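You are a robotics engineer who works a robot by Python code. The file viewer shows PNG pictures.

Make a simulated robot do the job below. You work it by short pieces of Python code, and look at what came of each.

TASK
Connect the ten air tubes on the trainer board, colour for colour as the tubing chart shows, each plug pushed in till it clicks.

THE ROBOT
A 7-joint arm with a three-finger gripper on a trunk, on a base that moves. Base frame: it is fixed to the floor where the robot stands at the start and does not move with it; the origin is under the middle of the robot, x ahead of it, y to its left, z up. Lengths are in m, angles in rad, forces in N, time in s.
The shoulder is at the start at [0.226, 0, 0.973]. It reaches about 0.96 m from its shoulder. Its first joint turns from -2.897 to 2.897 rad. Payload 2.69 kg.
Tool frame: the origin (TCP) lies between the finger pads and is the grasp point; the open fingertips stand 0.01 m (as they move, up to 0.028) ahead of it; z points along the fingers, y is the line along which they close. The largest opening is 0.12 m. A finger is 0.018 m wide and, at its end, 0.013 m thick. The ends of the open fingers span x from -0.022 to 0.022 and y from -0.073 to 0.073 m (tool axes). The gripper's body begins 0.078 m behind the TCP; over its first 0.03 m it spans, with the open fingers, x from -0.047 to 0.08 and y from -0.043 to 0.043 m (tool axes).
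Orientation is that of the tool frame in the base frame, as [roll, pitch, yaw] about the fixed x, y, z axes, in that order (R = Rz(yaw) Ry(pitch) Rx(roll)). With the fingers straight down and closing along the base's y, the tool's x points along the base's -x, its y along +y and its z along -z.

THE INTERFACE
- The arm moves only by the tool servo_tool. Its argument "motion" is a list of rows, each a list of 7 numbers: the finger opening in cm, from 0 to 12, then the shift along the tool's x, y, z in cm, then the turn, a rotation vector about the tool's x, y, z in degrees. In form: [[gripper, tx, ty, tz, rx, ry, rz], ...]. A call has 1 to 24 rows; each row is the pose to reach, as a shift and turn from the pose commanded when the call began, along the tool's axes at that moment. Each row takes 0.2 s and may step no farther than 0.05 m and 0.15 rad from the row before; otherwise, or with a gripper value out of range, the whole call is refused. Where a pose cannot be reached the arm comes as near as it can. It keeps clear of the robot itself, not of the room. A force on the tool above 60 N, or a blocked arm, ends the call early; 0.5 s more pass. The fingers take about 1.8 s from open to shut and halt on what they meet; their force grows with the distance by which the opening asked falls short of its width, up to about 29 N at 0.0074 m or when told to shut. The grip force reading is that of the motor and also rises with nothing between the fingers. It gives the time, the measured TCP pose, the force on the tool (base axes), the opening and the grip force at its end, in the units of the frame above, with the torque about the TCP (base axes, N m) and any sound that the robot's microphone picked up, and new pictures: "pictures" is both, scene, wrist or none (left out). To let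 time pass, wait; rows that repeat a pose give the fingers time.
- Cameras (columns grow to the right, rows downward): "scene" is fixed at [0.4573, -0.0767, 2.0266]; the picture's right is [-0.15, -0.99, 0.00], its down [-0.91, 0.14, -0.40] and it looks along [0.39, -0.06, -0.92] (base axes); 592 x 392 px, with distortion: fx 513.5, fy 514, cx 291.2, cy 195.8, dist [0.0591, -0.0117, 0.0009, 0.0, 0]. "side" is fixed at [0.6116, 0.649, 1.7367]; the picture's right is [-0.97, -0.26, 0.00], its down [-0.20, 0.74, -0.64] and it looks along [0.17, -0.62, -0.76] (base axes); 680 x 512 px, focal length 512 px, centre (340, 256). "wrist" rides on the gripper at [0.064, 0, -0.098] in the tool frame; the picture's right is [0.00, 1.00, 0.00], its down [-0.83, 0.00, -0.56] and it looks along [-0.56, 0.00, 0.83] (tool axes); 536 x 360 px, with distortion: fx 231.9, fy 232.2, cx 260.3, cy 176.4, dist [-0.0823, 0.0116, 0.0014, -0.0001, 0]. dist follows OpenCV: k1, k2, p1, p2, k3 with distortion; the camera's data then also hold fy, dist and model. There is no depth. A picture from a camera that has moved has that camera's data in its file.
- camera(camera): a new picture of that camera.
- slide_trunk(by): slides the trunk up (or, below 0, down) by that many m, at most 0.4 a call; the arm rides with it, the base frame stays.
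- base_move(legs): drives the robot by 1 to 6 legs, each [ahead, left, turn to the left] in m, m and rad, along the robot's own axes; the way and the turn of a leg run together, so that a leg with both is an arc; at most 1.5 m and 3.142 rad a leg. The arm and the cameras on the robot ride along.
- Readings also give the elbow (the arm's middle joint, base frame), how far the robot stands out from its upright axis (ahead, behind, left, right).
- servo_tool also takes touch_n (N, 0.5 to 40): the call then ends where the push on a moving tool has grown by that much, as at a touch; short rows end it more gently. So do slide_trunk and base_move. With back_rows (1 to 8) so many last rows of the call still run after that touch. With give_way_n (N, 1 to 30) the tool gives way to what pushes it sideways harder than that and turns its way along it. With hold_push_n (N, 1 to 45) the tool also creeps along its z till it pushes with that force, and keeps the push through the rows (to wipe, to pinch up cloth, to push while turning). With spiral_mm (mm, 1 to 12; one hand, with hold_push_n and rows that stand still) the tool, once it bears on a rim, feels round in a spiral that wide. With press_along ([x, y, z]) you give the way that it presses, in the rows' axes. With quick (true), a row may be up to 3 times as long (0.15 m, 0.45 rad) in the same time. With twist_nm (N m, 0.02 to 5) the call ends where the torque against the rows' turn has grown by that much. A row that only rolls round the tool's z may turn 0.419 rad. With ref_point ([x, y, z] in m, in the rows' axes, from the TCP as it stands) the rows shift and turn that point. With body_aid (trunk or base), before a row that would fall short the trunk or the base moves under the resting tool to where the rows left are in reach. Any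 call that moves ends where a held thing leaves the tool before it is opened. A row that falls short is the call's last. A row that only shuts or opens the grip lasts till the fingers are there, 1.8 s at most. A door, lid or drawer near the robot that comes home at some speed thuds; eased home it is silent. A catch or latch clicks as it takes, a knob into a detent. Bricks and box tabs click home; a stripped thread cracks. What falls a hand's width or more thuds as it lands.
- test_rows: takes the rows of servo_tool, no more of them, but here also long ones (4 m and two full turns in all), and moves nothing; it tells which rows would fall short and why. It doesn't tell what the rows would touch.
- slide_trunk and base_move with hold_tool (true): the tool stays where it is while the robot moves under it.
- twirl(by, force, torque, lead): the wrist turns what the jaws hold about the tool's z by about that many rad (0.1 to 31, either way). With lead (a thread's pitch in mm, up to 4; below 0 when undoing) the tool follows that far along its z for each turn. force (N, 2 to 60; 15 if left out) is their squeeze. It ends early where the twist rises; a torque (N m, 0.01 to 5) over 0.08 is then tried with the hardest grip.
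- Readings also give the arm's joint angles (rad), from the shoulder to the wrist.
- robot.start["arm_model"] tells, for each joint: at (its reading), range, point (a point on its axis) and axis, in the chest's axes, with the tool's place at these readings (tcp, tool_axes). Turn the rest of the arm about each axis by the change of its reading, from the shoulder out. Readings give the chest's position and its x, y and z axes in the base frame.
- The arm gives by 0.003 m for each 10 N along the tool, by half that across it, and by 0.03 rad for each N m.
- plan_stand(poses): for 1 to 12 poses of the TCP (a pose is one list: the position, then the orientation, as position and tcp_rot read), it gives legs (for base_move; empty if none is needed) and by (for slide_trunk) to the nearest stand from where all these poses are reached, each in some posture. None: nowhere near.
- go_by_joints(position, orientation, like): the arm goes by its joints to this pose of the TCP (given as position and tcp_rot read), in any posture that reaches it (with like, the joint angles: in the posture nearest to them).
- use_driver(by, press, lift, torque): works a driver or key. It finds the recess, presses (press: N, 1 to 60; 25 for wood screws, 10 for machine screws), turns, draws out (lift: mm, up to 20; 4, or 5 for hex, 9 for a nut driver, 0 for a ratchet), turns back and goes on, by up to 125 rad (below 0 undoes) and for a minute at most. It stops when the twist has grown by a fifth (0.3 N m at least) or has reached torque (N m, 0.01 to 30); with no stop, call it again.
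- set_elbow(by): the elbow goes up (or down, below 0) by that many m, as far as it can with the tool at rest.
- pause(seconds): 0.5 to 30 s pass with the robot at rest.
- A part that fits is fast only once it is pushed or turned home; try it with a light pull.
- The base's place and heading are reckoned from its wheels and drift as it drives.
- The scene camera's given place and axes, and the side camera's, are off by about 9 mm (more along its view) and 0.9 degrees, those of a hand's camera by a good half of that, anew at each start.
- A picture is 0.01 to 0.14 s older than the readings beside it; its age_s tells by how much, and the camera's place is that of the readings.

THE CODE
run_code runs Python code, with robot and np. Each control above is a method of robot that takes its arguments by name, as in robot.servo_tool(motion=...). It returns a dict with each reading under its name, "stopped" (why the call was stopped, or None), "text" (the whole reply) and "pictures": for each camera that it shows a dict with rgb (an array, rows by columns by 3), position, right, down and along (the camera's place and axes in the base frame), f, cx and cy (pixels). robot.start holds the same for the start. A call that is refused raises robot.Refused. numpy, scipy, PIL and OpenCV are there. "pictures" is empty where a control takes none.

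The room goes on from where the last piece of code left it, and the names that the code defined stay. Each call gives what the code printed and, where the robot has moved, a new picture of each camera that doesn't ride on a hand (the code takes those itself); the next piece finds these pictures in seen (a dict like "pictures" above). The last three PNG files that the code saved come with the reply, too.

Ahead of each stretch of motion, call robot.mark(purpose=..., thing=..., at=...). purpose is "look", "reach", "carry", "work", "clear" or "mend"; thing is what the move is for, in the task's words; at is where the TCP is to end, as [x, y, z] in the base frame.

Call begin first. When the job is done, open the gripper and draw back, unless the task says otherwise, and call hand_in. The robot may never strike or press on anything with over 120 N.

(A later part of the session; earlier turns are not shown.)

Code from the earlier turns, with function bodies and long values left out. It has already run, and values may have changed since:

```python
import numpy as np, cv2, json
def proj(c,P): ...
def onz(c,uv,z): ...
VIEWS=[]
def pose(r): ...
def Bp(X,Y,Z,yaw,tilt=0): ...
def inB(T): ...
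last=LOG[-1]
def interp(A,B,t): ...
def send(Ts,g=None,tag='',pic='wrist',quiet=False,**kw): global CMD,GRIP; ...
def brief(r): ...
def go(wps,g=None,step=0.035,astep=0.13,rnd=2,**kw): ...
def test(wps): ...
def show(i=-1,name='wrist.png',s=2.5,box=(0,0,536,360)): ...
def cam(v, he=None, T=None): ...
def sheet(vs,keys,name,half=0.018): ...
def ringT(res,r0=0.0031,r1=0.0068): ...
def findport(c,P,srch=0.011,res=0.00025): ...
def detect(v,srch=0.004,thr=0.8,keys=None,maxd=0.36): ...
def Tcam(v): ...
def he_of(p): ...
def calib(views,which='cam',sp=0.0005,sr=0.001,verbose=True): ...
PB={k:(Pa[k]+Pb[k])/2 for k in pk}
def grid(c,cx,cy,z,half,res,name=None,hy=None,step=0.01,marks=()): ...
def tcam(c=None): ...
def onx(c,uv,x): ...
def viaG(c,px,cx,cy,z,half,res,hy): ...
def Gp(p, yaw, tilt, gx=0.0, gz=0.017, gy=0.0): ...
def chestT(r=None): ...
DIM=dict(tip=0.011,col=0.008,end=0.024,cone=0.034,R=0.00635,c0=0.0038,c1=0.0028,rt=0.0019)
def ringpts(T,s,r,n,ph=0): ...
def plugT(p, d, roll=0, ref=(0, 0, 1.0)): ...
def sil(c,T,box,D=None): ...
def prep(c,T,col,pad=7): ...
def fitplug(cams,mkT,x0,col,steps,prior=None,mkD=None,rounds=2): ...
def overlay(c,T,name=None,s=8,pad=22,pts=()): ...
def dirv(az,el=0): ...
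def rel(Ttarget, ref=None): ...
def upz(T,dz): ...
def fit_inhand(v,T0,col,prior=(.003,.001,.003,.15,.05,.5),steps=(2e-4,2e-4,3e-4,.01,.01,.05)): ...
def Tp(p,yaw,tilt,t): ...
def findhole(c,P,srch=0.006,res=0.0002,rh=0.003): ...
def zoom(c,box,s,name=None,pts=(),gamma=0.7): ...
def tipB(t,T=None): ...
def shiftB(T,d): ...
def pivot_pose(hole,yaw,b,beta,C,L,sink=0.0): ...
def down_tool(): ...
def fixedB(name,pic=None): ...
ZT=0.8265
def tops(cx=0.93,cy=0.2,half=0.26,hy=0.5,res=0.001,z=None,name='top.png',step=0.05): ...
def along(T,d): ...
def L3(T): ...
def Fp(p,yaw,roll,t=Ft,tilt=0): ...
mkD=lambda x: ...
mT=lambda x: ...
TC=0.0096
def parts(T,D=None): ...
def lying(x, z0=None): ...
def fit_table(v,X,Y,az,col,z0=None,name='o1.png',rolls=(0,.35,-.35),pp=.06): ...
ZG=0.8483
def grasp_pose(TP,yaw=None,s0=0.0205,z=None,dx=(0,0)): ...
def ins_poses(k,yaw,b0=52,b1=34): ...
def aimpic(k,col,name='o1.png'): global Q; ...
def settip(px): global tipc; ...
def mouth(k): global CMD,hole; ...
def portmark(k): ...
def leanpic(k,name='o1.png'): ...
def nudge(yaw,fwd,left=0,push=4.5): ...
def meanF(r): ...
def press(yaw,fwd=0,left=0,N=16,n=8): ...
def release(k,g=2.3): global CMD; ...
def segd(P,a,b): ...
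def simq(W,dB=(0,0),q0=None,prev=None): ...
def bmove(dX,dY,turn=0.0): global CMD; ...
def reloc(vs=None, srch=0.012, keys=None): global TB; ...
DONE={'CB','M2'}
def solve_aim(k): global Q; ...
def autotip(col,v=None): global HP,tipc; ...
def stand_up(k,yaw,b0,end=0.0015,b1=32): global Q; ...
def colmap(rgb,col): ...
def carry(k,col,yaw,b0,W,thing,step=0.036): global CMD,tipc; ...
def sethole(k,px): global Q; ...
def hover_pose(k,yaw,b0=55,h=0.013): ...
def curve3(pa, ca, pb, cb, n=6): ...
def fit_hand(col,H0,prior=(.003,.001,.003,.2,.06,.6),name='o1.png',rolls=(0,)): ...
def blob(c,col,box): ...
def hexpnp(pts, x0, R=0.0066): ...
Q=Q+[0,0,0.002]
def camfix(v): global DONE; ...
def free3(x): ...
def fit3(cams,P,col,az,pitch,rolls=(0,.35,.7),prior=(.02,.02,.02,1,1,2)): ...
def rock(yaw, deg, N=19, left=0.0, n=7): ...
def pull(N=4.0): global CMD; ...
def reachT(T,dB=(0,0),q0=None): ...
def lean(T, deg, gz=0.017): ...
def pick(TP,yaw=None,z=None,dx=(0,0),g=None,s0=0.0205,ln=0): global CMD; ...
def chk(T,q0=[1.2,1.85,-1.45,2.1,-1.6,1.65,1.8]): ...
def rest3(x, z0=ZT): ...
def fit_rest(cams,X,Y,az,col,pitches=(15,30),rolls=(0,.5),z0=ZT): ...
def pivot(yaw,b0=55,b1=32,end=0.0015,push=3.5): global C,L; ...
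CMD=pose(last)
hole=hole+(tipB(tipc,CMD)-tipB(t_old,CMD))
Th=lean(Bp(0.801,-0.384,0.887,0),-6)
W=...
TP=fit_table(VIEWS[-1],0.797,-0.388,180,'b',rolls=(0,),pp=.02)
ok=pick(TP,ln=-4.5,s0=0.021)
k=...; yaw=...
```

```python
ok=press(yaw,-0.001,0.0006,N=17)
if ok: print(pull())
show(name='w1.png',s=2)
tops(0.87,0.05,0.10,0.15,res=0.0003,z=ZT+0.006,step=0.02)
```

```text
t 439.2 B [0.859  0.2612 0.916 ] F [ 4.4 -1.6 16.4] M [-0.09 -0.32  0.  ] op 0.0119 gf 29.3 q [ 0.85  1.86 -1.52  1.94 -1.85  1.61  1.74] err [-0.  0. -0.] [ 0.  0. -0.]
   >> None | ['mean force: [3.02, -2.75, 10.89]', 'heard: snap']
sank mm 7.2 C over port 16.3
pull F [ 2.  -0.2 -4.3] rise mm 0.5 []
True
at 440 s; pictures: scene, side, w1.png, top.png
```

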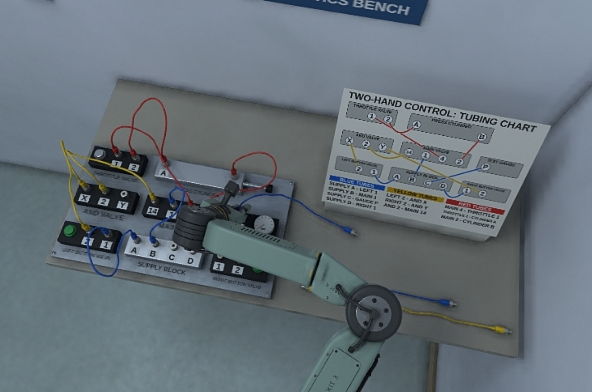

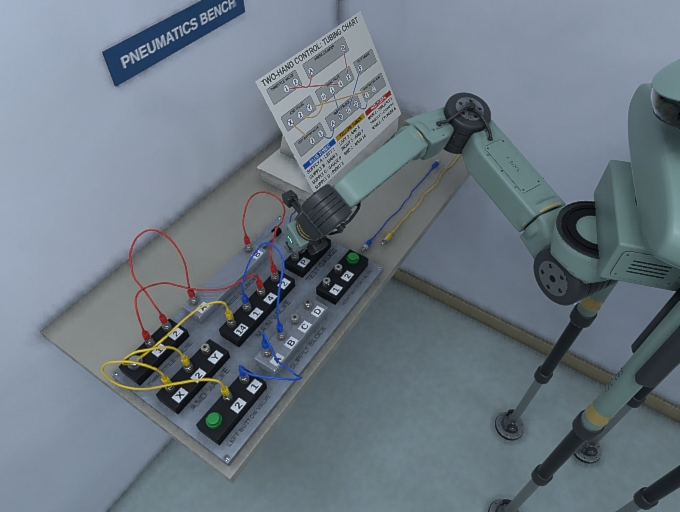

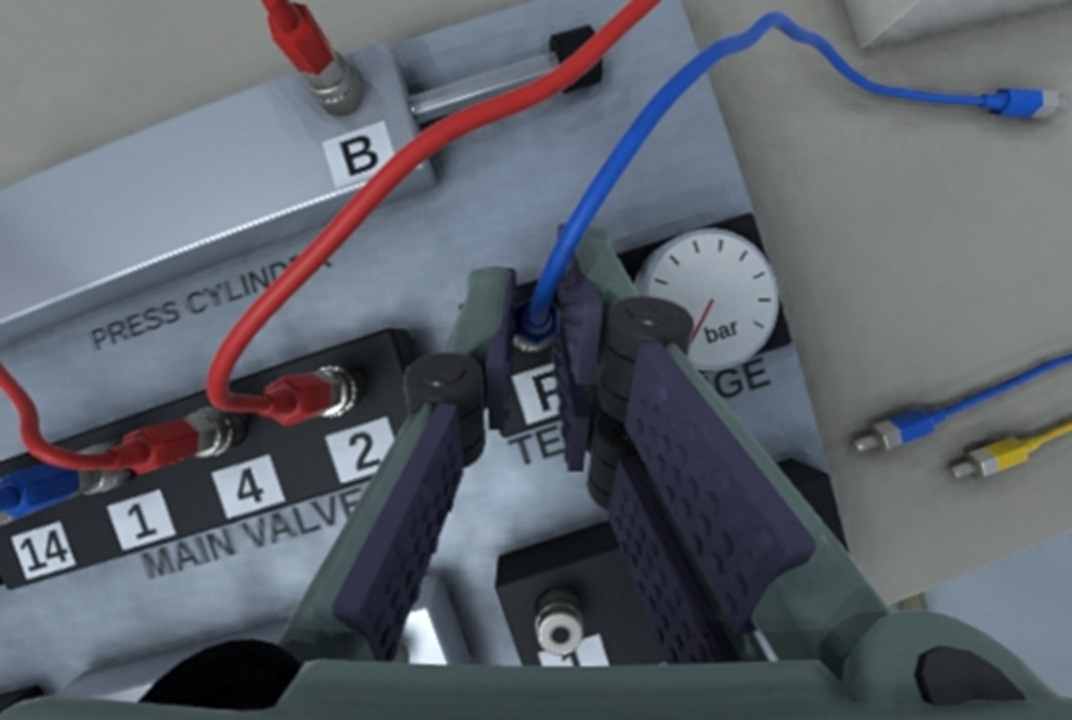

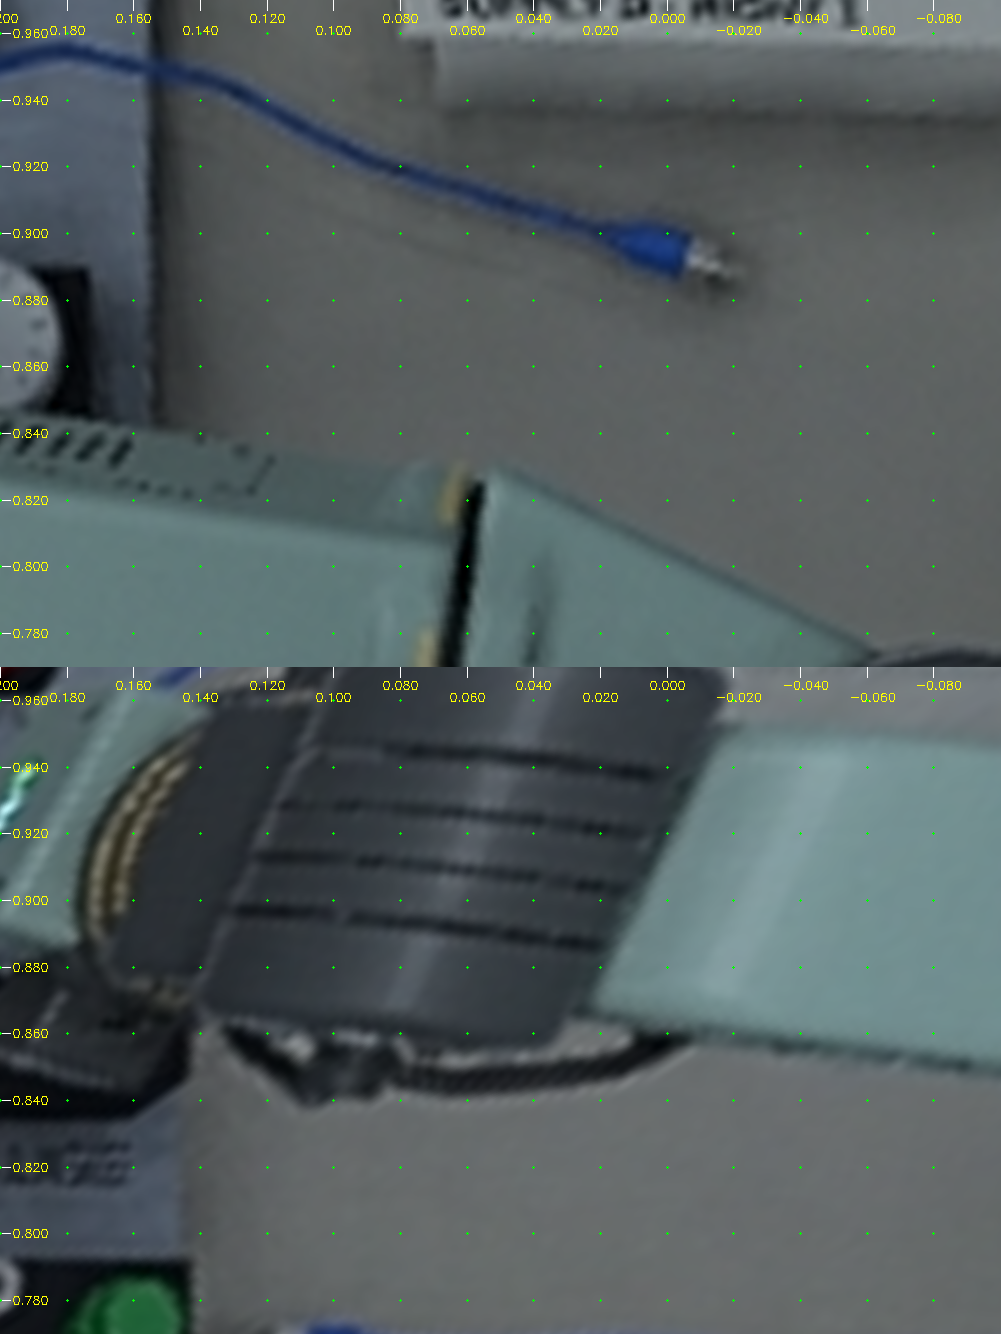

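```python
DONE.add(k); release(k); CZ=0.0165
Th=lean(Bp(0.895,0.004,0.886,75),-3)
W=[along(CMD,[-0.012,0,-.05]),Bp(0.80,0.24,1.02,-5,18),Bp(0.82,0.09,1.03,42,3),lean(Bp(0.888,0.008,0.96,72),-3),Th]
simq(W+[upz(Th,-.037)]); test(W)
robot.mark(purpose='reach',thing='blue tube, free plug',at=L3(Bp(0.895,0.004,ZG,75)))
go(W,g=2.1,step=0.042,astep=0.145,tag='hover'); show(name='w1.png',s=2)
TP=fit_table(VIEWS[-1],0.898,-0.002,-105,'b',rolls=(0,.35,-.35),pp=.04)
```

```text
[ 0.85  1.91 -1.43  2.   -1.75  1.69  1.79] 0.0 elbow [ 0.65 -0.05  1.14] wrist [0.7  0.31 1.15] chart gap 0.216
[ 1.    1.93 -1.22  1.89 -1.42  1.71  1.38] 0.0 elbow [ 0.62 -0.09  1.16] wrist [0.73 0.25 1.24] chart gap 0.249
[ 1.27  1.95 -1.26  1.67 -1.16  1.77  0.11] 0.0 elbow [ 0.56 -0.16  1.16] wrist [0.81 0.08 1.27] chart gap 0.179
[ 1.27  1.88 -1.44  1.51 -1.31  1.68 -0.65] 0.0 elbow [ 0.57 -0.16  1.13] wrist [0.88 0.01 1.2 ] chart gap 0.086
[ 1.28  1.79 -1.53  1.55 -1.4   1.58 -0.69] 0.0 elbow [ 0.57 -0.17  1.1 ] wrist [0.88 0.01 1.12] chart gap 0.04
[ 1.28  1.74 -1.58  1.58 -1.44  1.53 -0.68] 0.0 elbow [ 0.57 -0.18  1.08] wrist [0.88 0.01 1.08] chart gap 0.021
every row is in reach
t 445.2 B [0.8952 0.0064 0.8879] F [0.2 0.2 0.4] M [0.02 0.01 0.  ] op 0.0208 gf 0.0 q [ 1.27  1.73 -1.47  1.56 -1.46  1.64 -0.68] err [ 2.4  0.6 -1.9] [-0.24 -0.39 -0.21]
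plug body [0.9013 0.0003] az -106.8 pitch -0.1 roll 0.9 e 0.007 collar [ 0.8966 -0.015   0.8325]
at 445 s; pictures: scene, side, w1.png, o1.png
```

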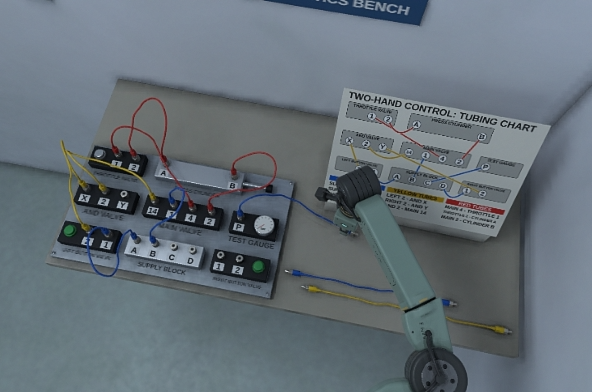

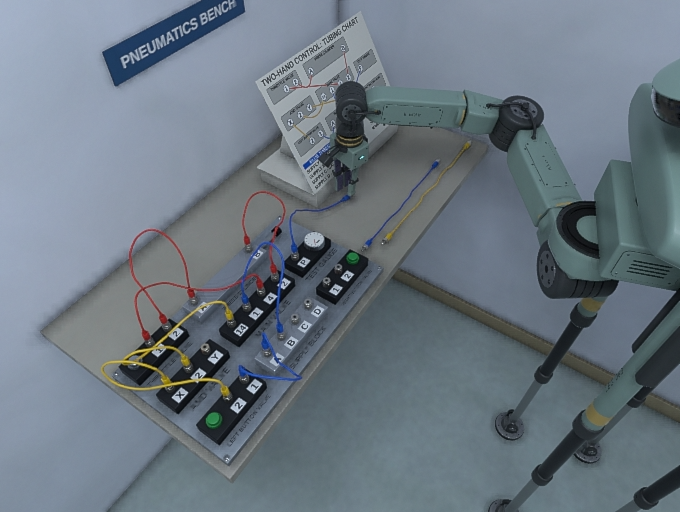

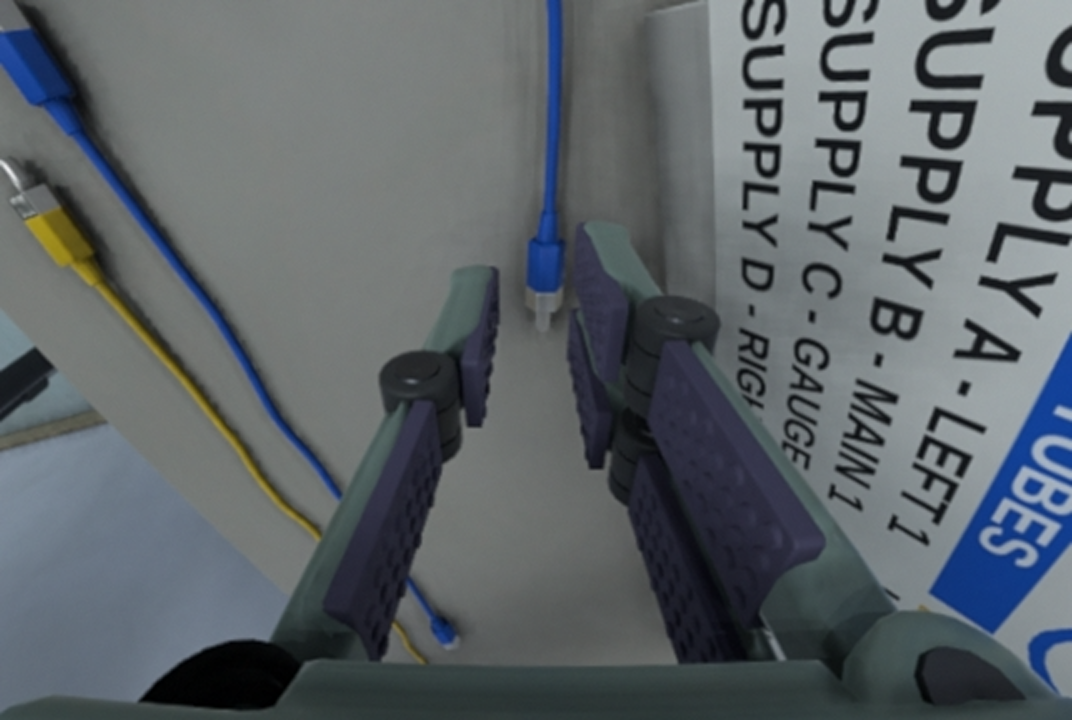

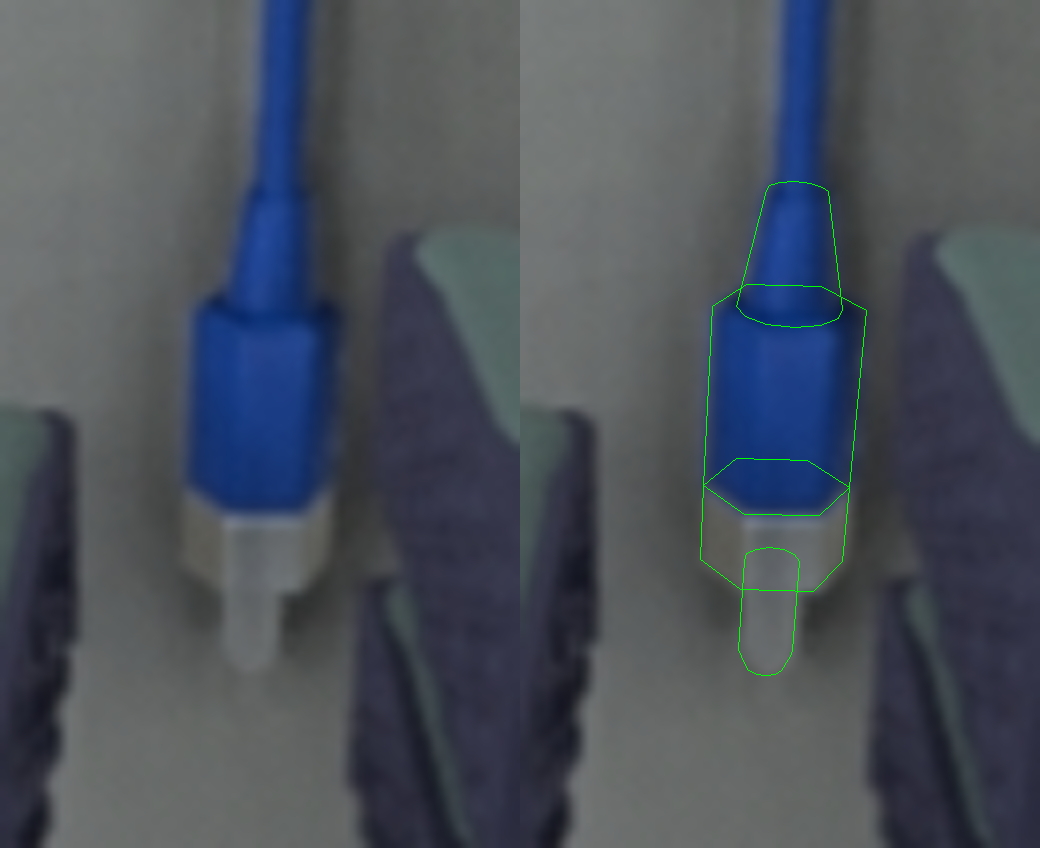

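```python
ok=pick(TP,ln=-3,s0=0.021,dx=(-0.0005,0)); print(ok)
if ok:
    k='SC'; yaw=3
    Wc=[lean(Bp(0.885,0.02,0.905,73),-3),Bp(0.775,0.15,1.0,48,12),Bp(0.725,0.32,1.0,12,36),Bp(0.745,0.392,0.975,3,46)]
    carry(k,'b',yaw,48,Wc,'blue tube plug to supply port C')
```

```text
down: stopped True dz mm 0.4 F [-0.7  0.7  0.1]
t 449.3 B [0.9007 0.0045 0.8495] F [-0.3 -0.5 -0.2] M [-0.02  0.02  0.  ] op 0.0142 gf 14.7 q [ 1.26  1.68 -1.52  1.54 -1.5   1.59 -0.66] err [-0.  -0.   0.1] [-0.  0. -0.]
   >> None | ['mean force: [0.12, 0.32, -0.05]']
True
t 453.2 B [0.7726 0.3944 0.928 ] F [-0.8 -1.2 -0.2] M [-0.02  0.02 -0.01] op 0.0142 gf 15.2 q [ 0.6   1.88 -1.55  2.16 -2.1   1.66  1.86] err [ 1.6 -0.1  3.1] [-0.15 -0.16  0.  ]
tipc [-29.9  -0.9  16. ] px [265.5 195.3] slant 0.8 e 0.039
others {'AY': [-0.9, -0.3], 'R1': [-0.8, 2.6], 'R2': [-0.8, 3.3]} 
hole [-0.6  1.4] score 1.07
at 454 s; pictures: scene, side, w1.png, o1.png
```

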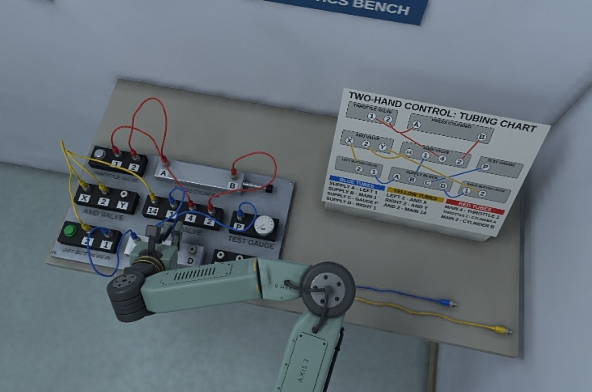

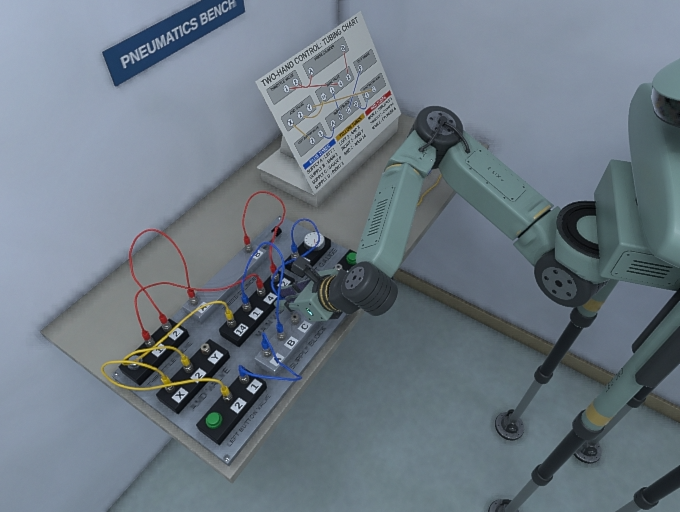

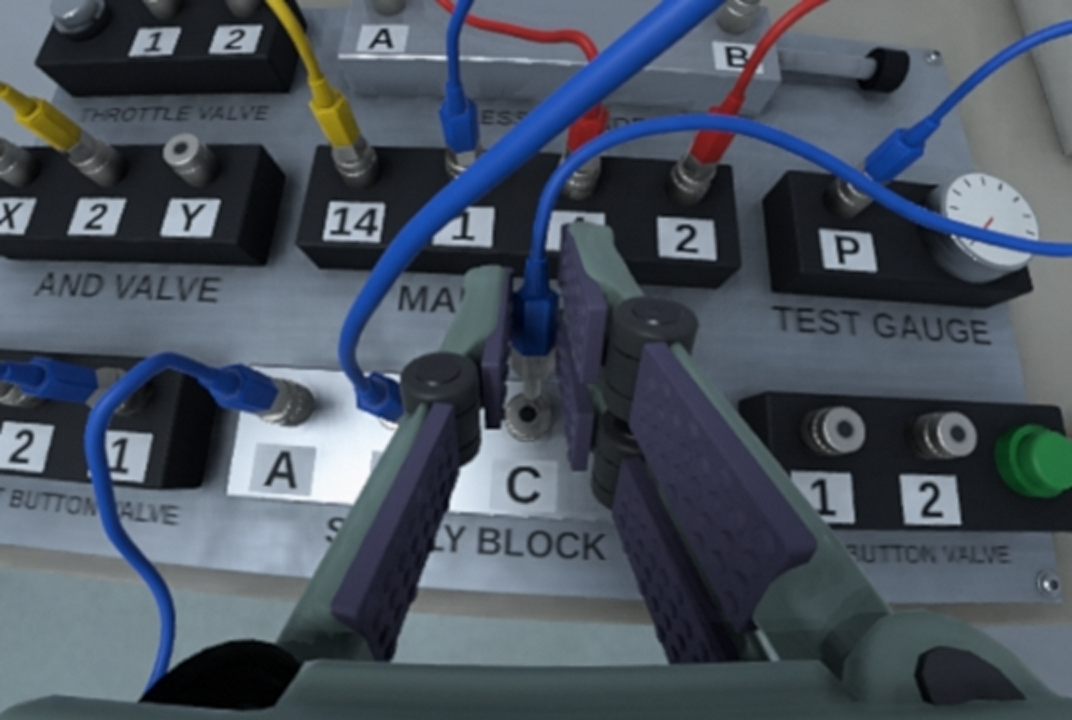

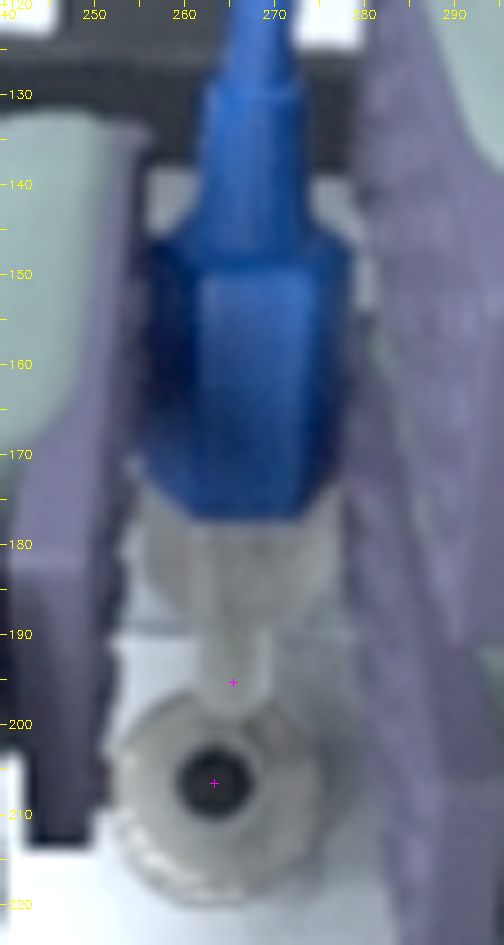

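```python
tipc=onz(tcam(),(265.5,195.2),0.0168); CZ=0.0168
print(stand_up(k,yaw,48,end=0.0006))
```

```text
cam shift [ 0.4 -1.3  1.7] to go [ -5.6   0.9 -13.3]
mouth: stopped True tip over port top mm 1.3 F [-0.7 -0.1  0.8] []
pivot: F fwd,left,up [-0.1 -0.2 -0.2] op 0.0142 gf 15.8 None []
ports ['R1', 'R2'] cam shift [ 1.1 -0.   0.7]
port px, upright top px [[266.9, 159.9], [268.5, 157.5]]
True
at 459 s; pictures: scene, side, o1.png
```

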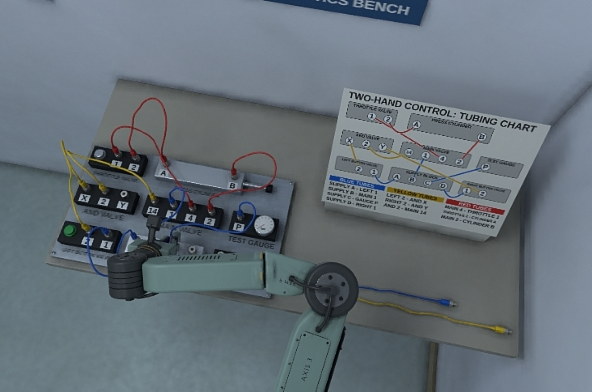

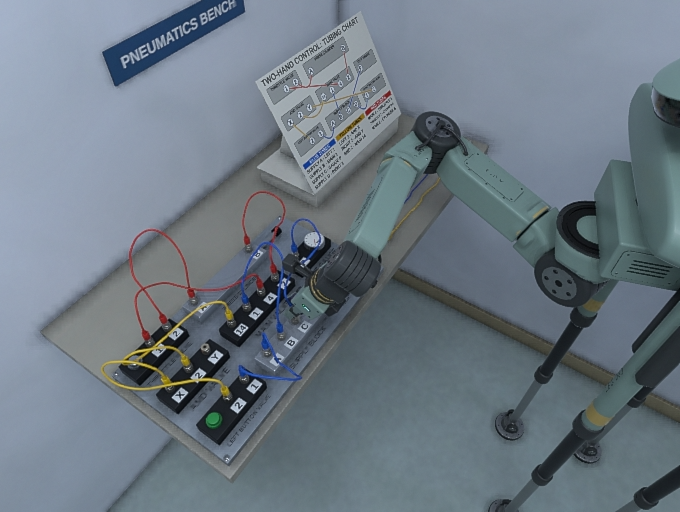

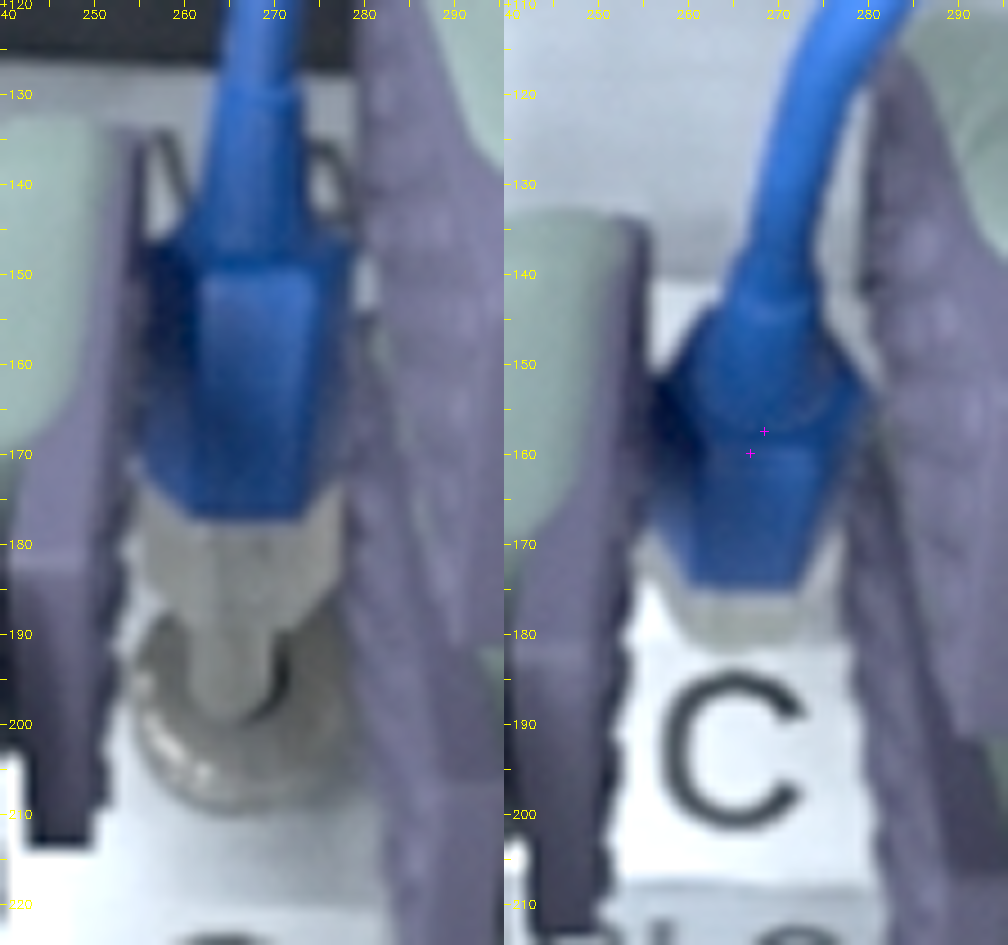

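```python
print(DIM, inB(pose(last))[:3,3])
pts=[(.0245,-90,(256,152.5)),(.0245,90,(280,153)),(.0245,-30,(261.5,159.5)),(.0245,30,(274.5,159.5)),(DIM['col'],-30,(260.3,175.2)),(DIM['col'],30,(272,175.2)),(0,-30,(260.5,181.5)),(0,30,(271.5,181.5))]
b,d,xx=hexpnp(pts,np.array([-0.005,-0.0005,0.0168,0.5,0,0]))
tipn=b+(0.016+TC)*d; print('tip',np.round(tipn*1000,1),'tip rel port',np.round((tipB(tipn)-PB[k])*1000,1))
H0=plugT(b+0.016*d,d,0); HP=fit_hand('b',H0,prior=(.003,.001,.0015,.2,.06,.3),rolls=(.52,))
show(name='w1.png',s=2)
```

```text
{'tip': 0.0122, 'col': 0.0076, 'end': 0.0245, 'cone': 0.0347, 'R': 0.00666, 'c0': 0.0046, 'c1': 0.0026, 'rt': 0.0022} [0.7527 0.3944 0.9203]
body [-7.  -0.2 20.1] pitch,slant,roll [27.4  1.7 -0.1] rms 0.58
tip [-29.7  -0.9  31.9] tip rel port [-15.    0.4  -5. ]
body [-5.7 -0.3 18.1] pitch,slant,roll [29.8  2.9 30.6] tip [-27.9  -1.5  30.8] e 0.018
at 459 s; pictures: o1.png, w1.png
```

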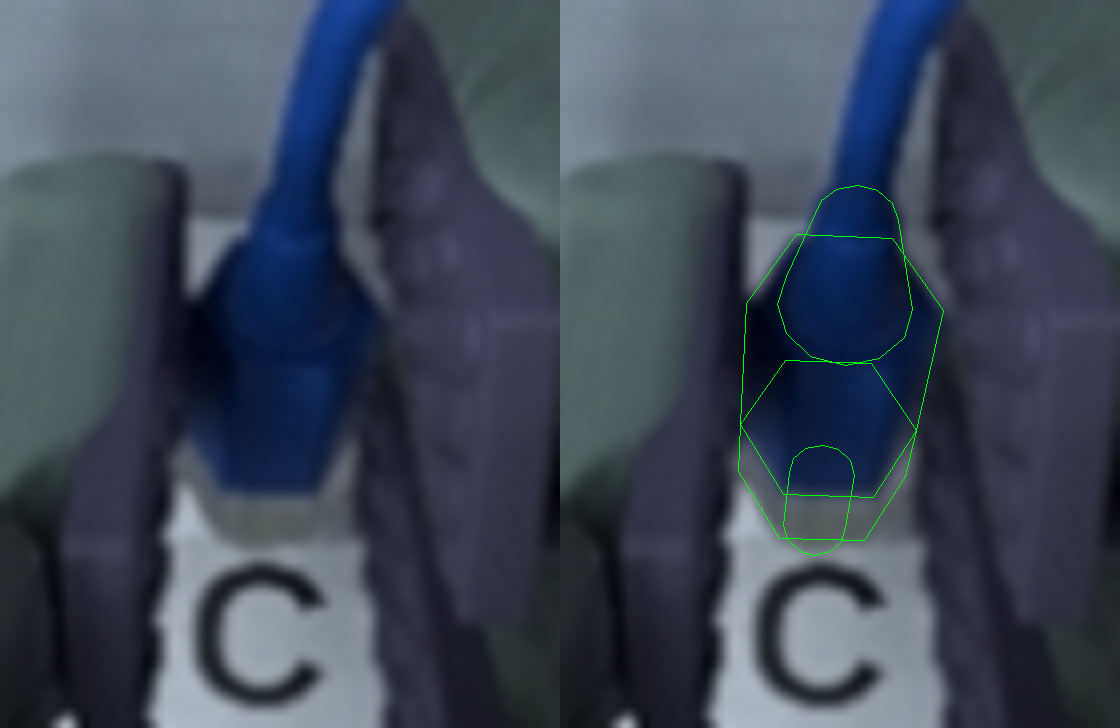

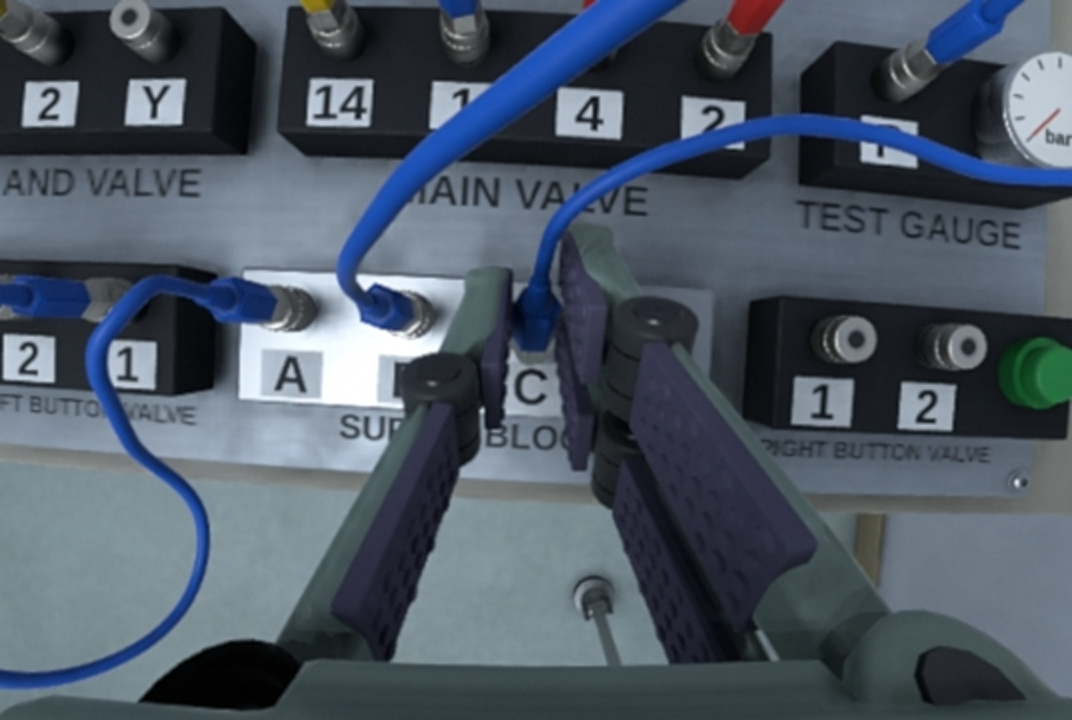

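```python
tipc=np.array([-0.0281,-0.0010,0.0308]); b0=46; a=np.radians(yaw)
Th=Tp(PB[k]+[0.0055*np.cos(a),0.0055*np.sin(a),0.009],yaw,b0,tipc)
robot.mark(purpose='mend',thing='blue tube plug back over supply port C',at=L3(Th))
T1=upz(CMD,0.014)
send([upz(CMD,0.007),T1,interp(T1,upz(Th,.003),.5),upz(Th,.002),Th],tag='hover'); aimpic(k,'b'); show(name='w1.png',s=2)
```

```text
t 459.7 B [0.7636 0.3947 0.9331] F [-0.3 -0.  -0.6] M [ 0.   -0.03  0.01] op 0.0142 gf 15.4 q [ 0.61  1.89 -1.52  2.16 -2.04  1.66  1.85] err [ 0.9 -1.   1. ] [-0.06 -0.11  0.2 ]
others {'AY': [-1.3, -0.3], 'R1': [-1.3, 2.3], 'R2': [-1.3, 2.9]} 
hole [-1.1  1.3] score 1.12
at 460 s; pictures: scene, side, o1.png, w1.png
```

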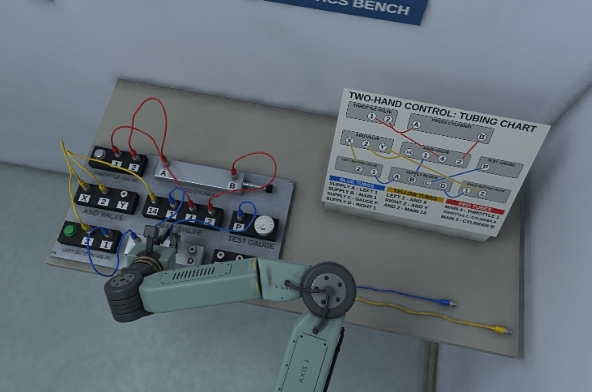

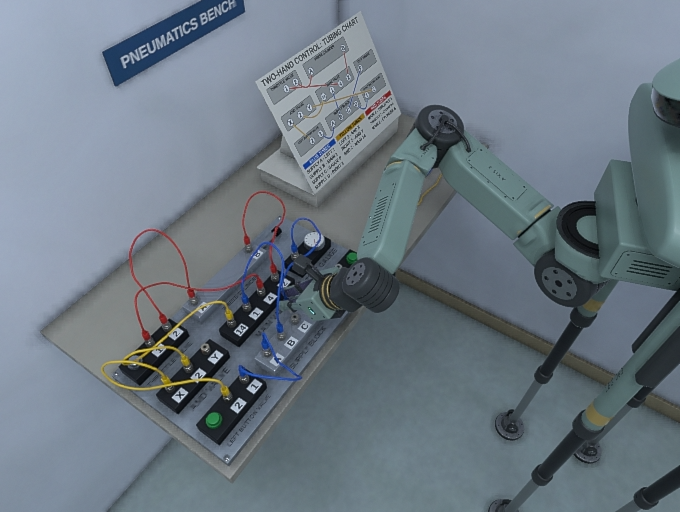

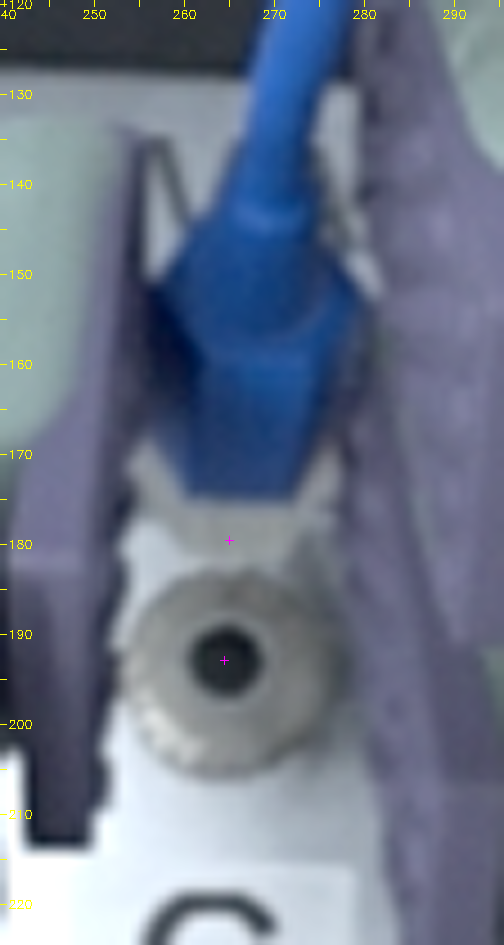

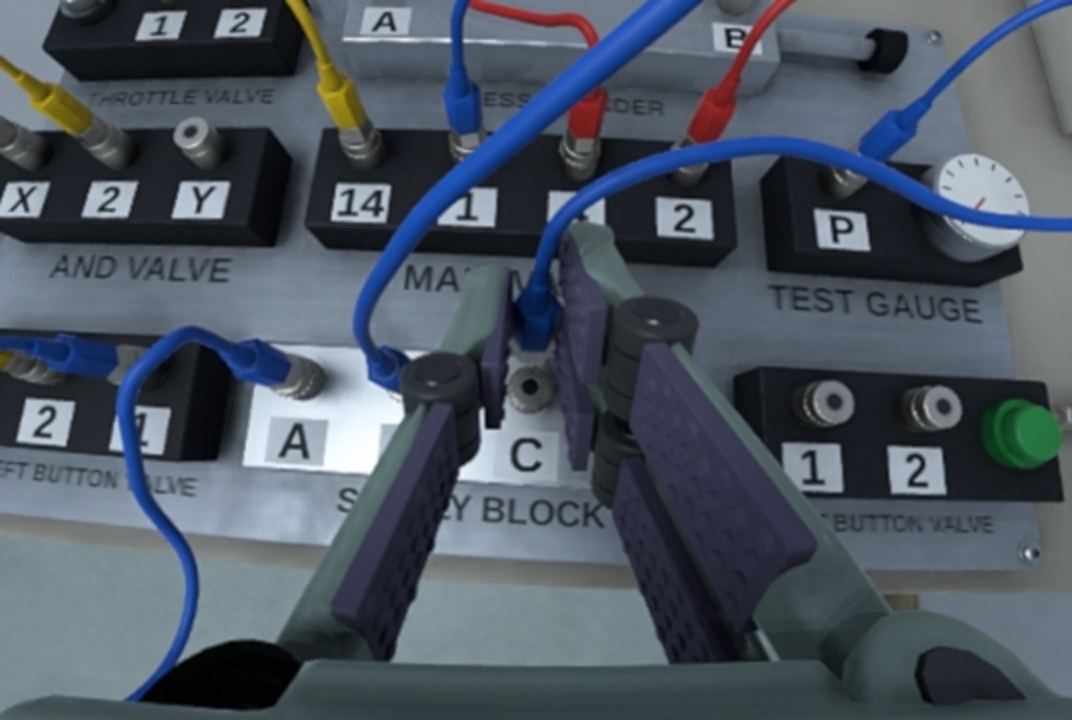

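```python
tipc=onz(tcam(),(265,178.3),0.031); print(tipc)
solve_aim(k); Q=Q+[0,0,0.002]; dz,F=mouth(k)
c=portmark(k) or cam(VIEWS[-1]); zoom(c,(240,120,296,225),9,'o1.png',pts=list(proj(tcam(),[tipc]))+list(proj(c,[PB[k]])))
```

```text
[-0.0272 -0.001   0.031 ]
cam shift [ 0.9 -1.3  1.5] to go [ -8.3  -0.2 -10.9]
mouth: stopped True tip over port top mm -2.5 F [ 0.5  0.7 -0.4] []
ports ['AY', 'R1', 'R2'] cam shift [ 0.  -1.5  2. ]
at 462 s; pictures: scene, side, o1.png
```

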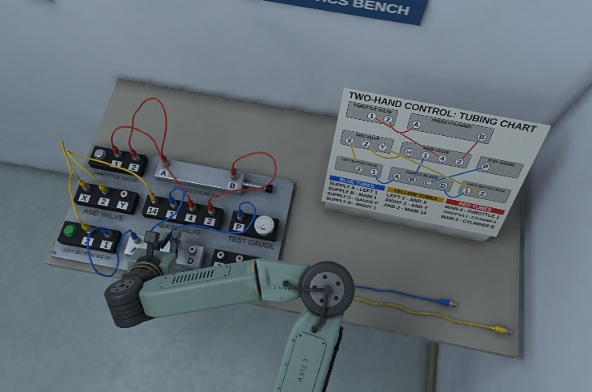

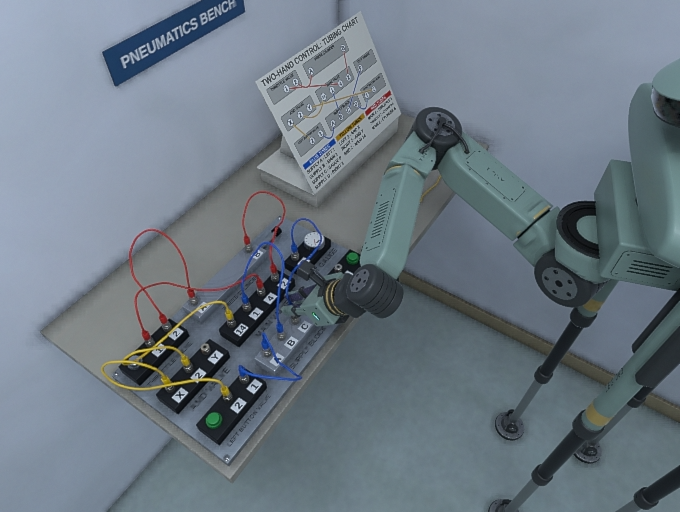

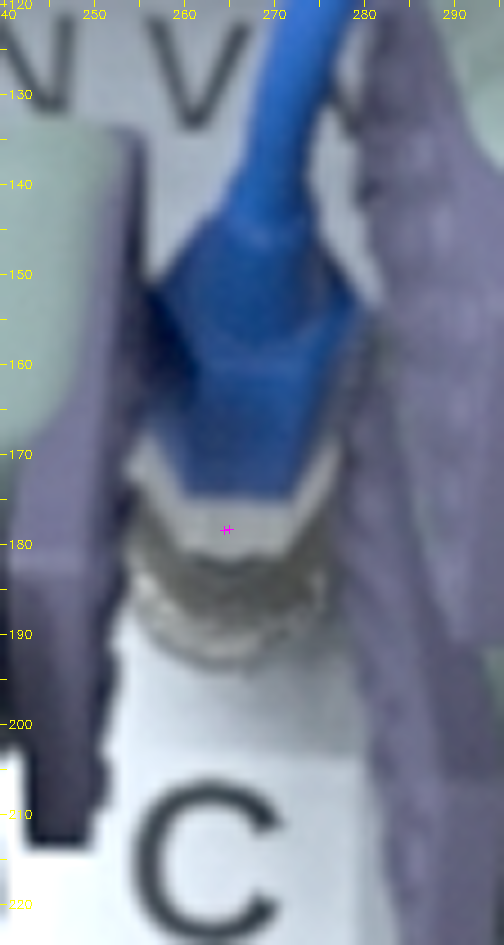

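```python
C=np.array([-0.0052,-0.0008,0.0178]); L=np.hypot(C[0]-tipc[0],tipc[2]-C[2]); a0=np.degrees(np.arctan2(tipc[2]-C[2],C[0]-tipc[0])); print(L,a0)
Ts=[pivot_pose(hole,yaw,b0-6*t,b0+a0+(90-b0-a0)*t,np.array([C[0],tipc[1]+(C[1]-tipc[1])*t,C[2]]),L,sink=0.0015*t) for t in [0,.1,.3,.55,.8,1,1,1]]
r=send(Ts,hold_push_n=4.5,press_along=down_tool(),tag='pivot'); hole=hole+[0,0,0.002]; leanpic(k)
```

```text
0.02569293633461852 30.914599901658438
t 464.1 B [0.7516 0.392  0.9215] F [ 2.7 -0.3  5.3] M [ 0.01 -0.2   0.  ] op 0.0137 gf 14.6 q [ 0.61  1.86 -1.5   2.15 -1.97  1.66  1.83] err [ 0.  0. -0.] [ 0. -0. -0.]
   >> None | ['mean force: [3.26, -1.67, 3.94]']
ports ['AY', 'R1', 'R2'] cam shift [1.1 1.2 0.4]
port px, upright top px [[265.5, 166.8], [266.5, 157.3]]
at 464 s; pictures: scene, side, o1.png
```

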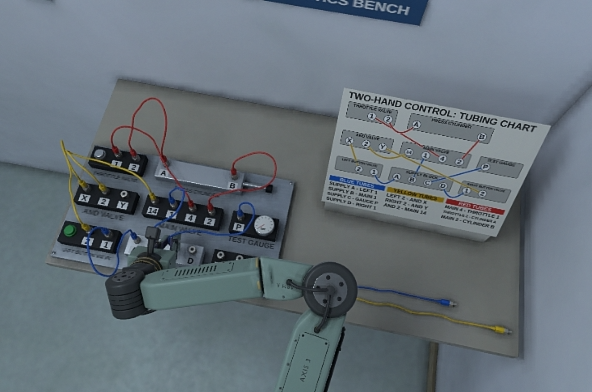

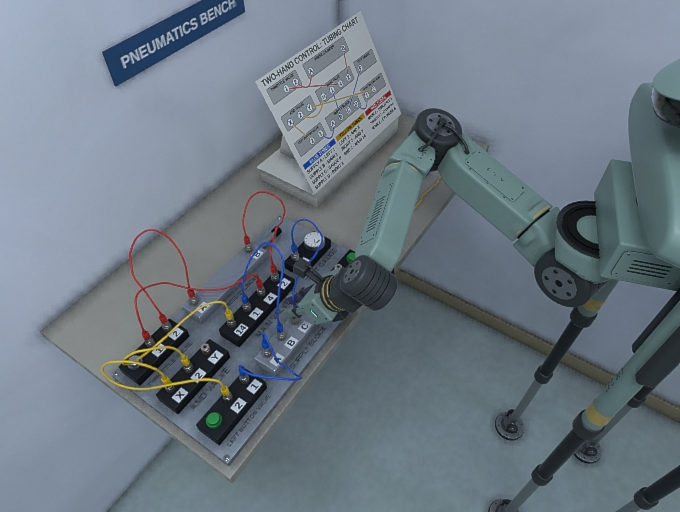

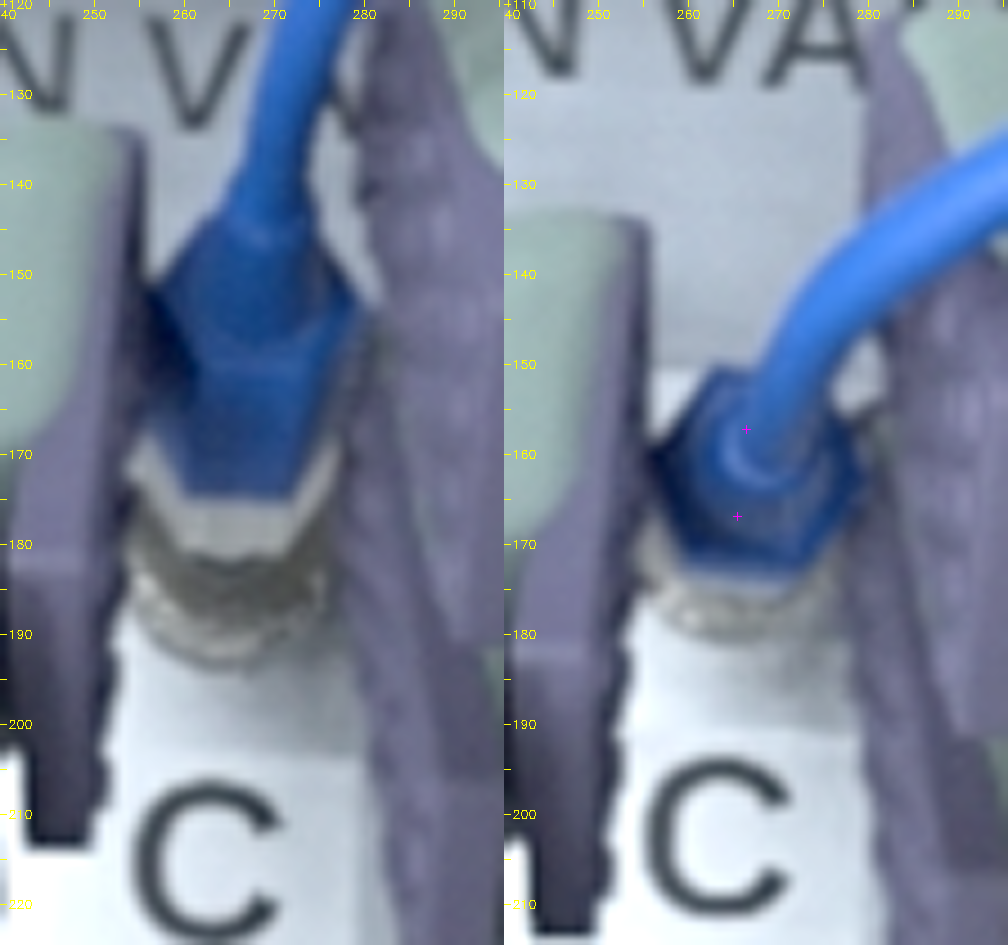

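```python
ok=press(yaw,0.0015,0.0,N=17)
if ok: print(pull())
leanpic(k); show(name='w1.png',s=2)
```

```text
t 465.9 B [0.7526 0.3923 0.9135] F [ 1.8 -0.6 12.3] M [-0.04 -0.13 -0.02] op 0.0137 gf 28.4 q [ 0.6   1.85 -1.51  2.15 -1.99  1.66  1.84] err [ 0. -0.  0.] [-0. -0. -0.]
   >> None | ['mean force: [0.52, -1.47, 11.23]', 'heard: snap']
sank mm 8.0 C over port 14.0
pull F [-0.1 -0.7 -5.3] rise mm -0.4 []
True
ports ['AY', 'R1', 'R2'] cam shift [1.  0.7 1.7]
port px, upright top px [[265.7, 165.6], [266.6, 158.8]]
at 467 s; pictures: scene, side, o1.png, w1.png
```

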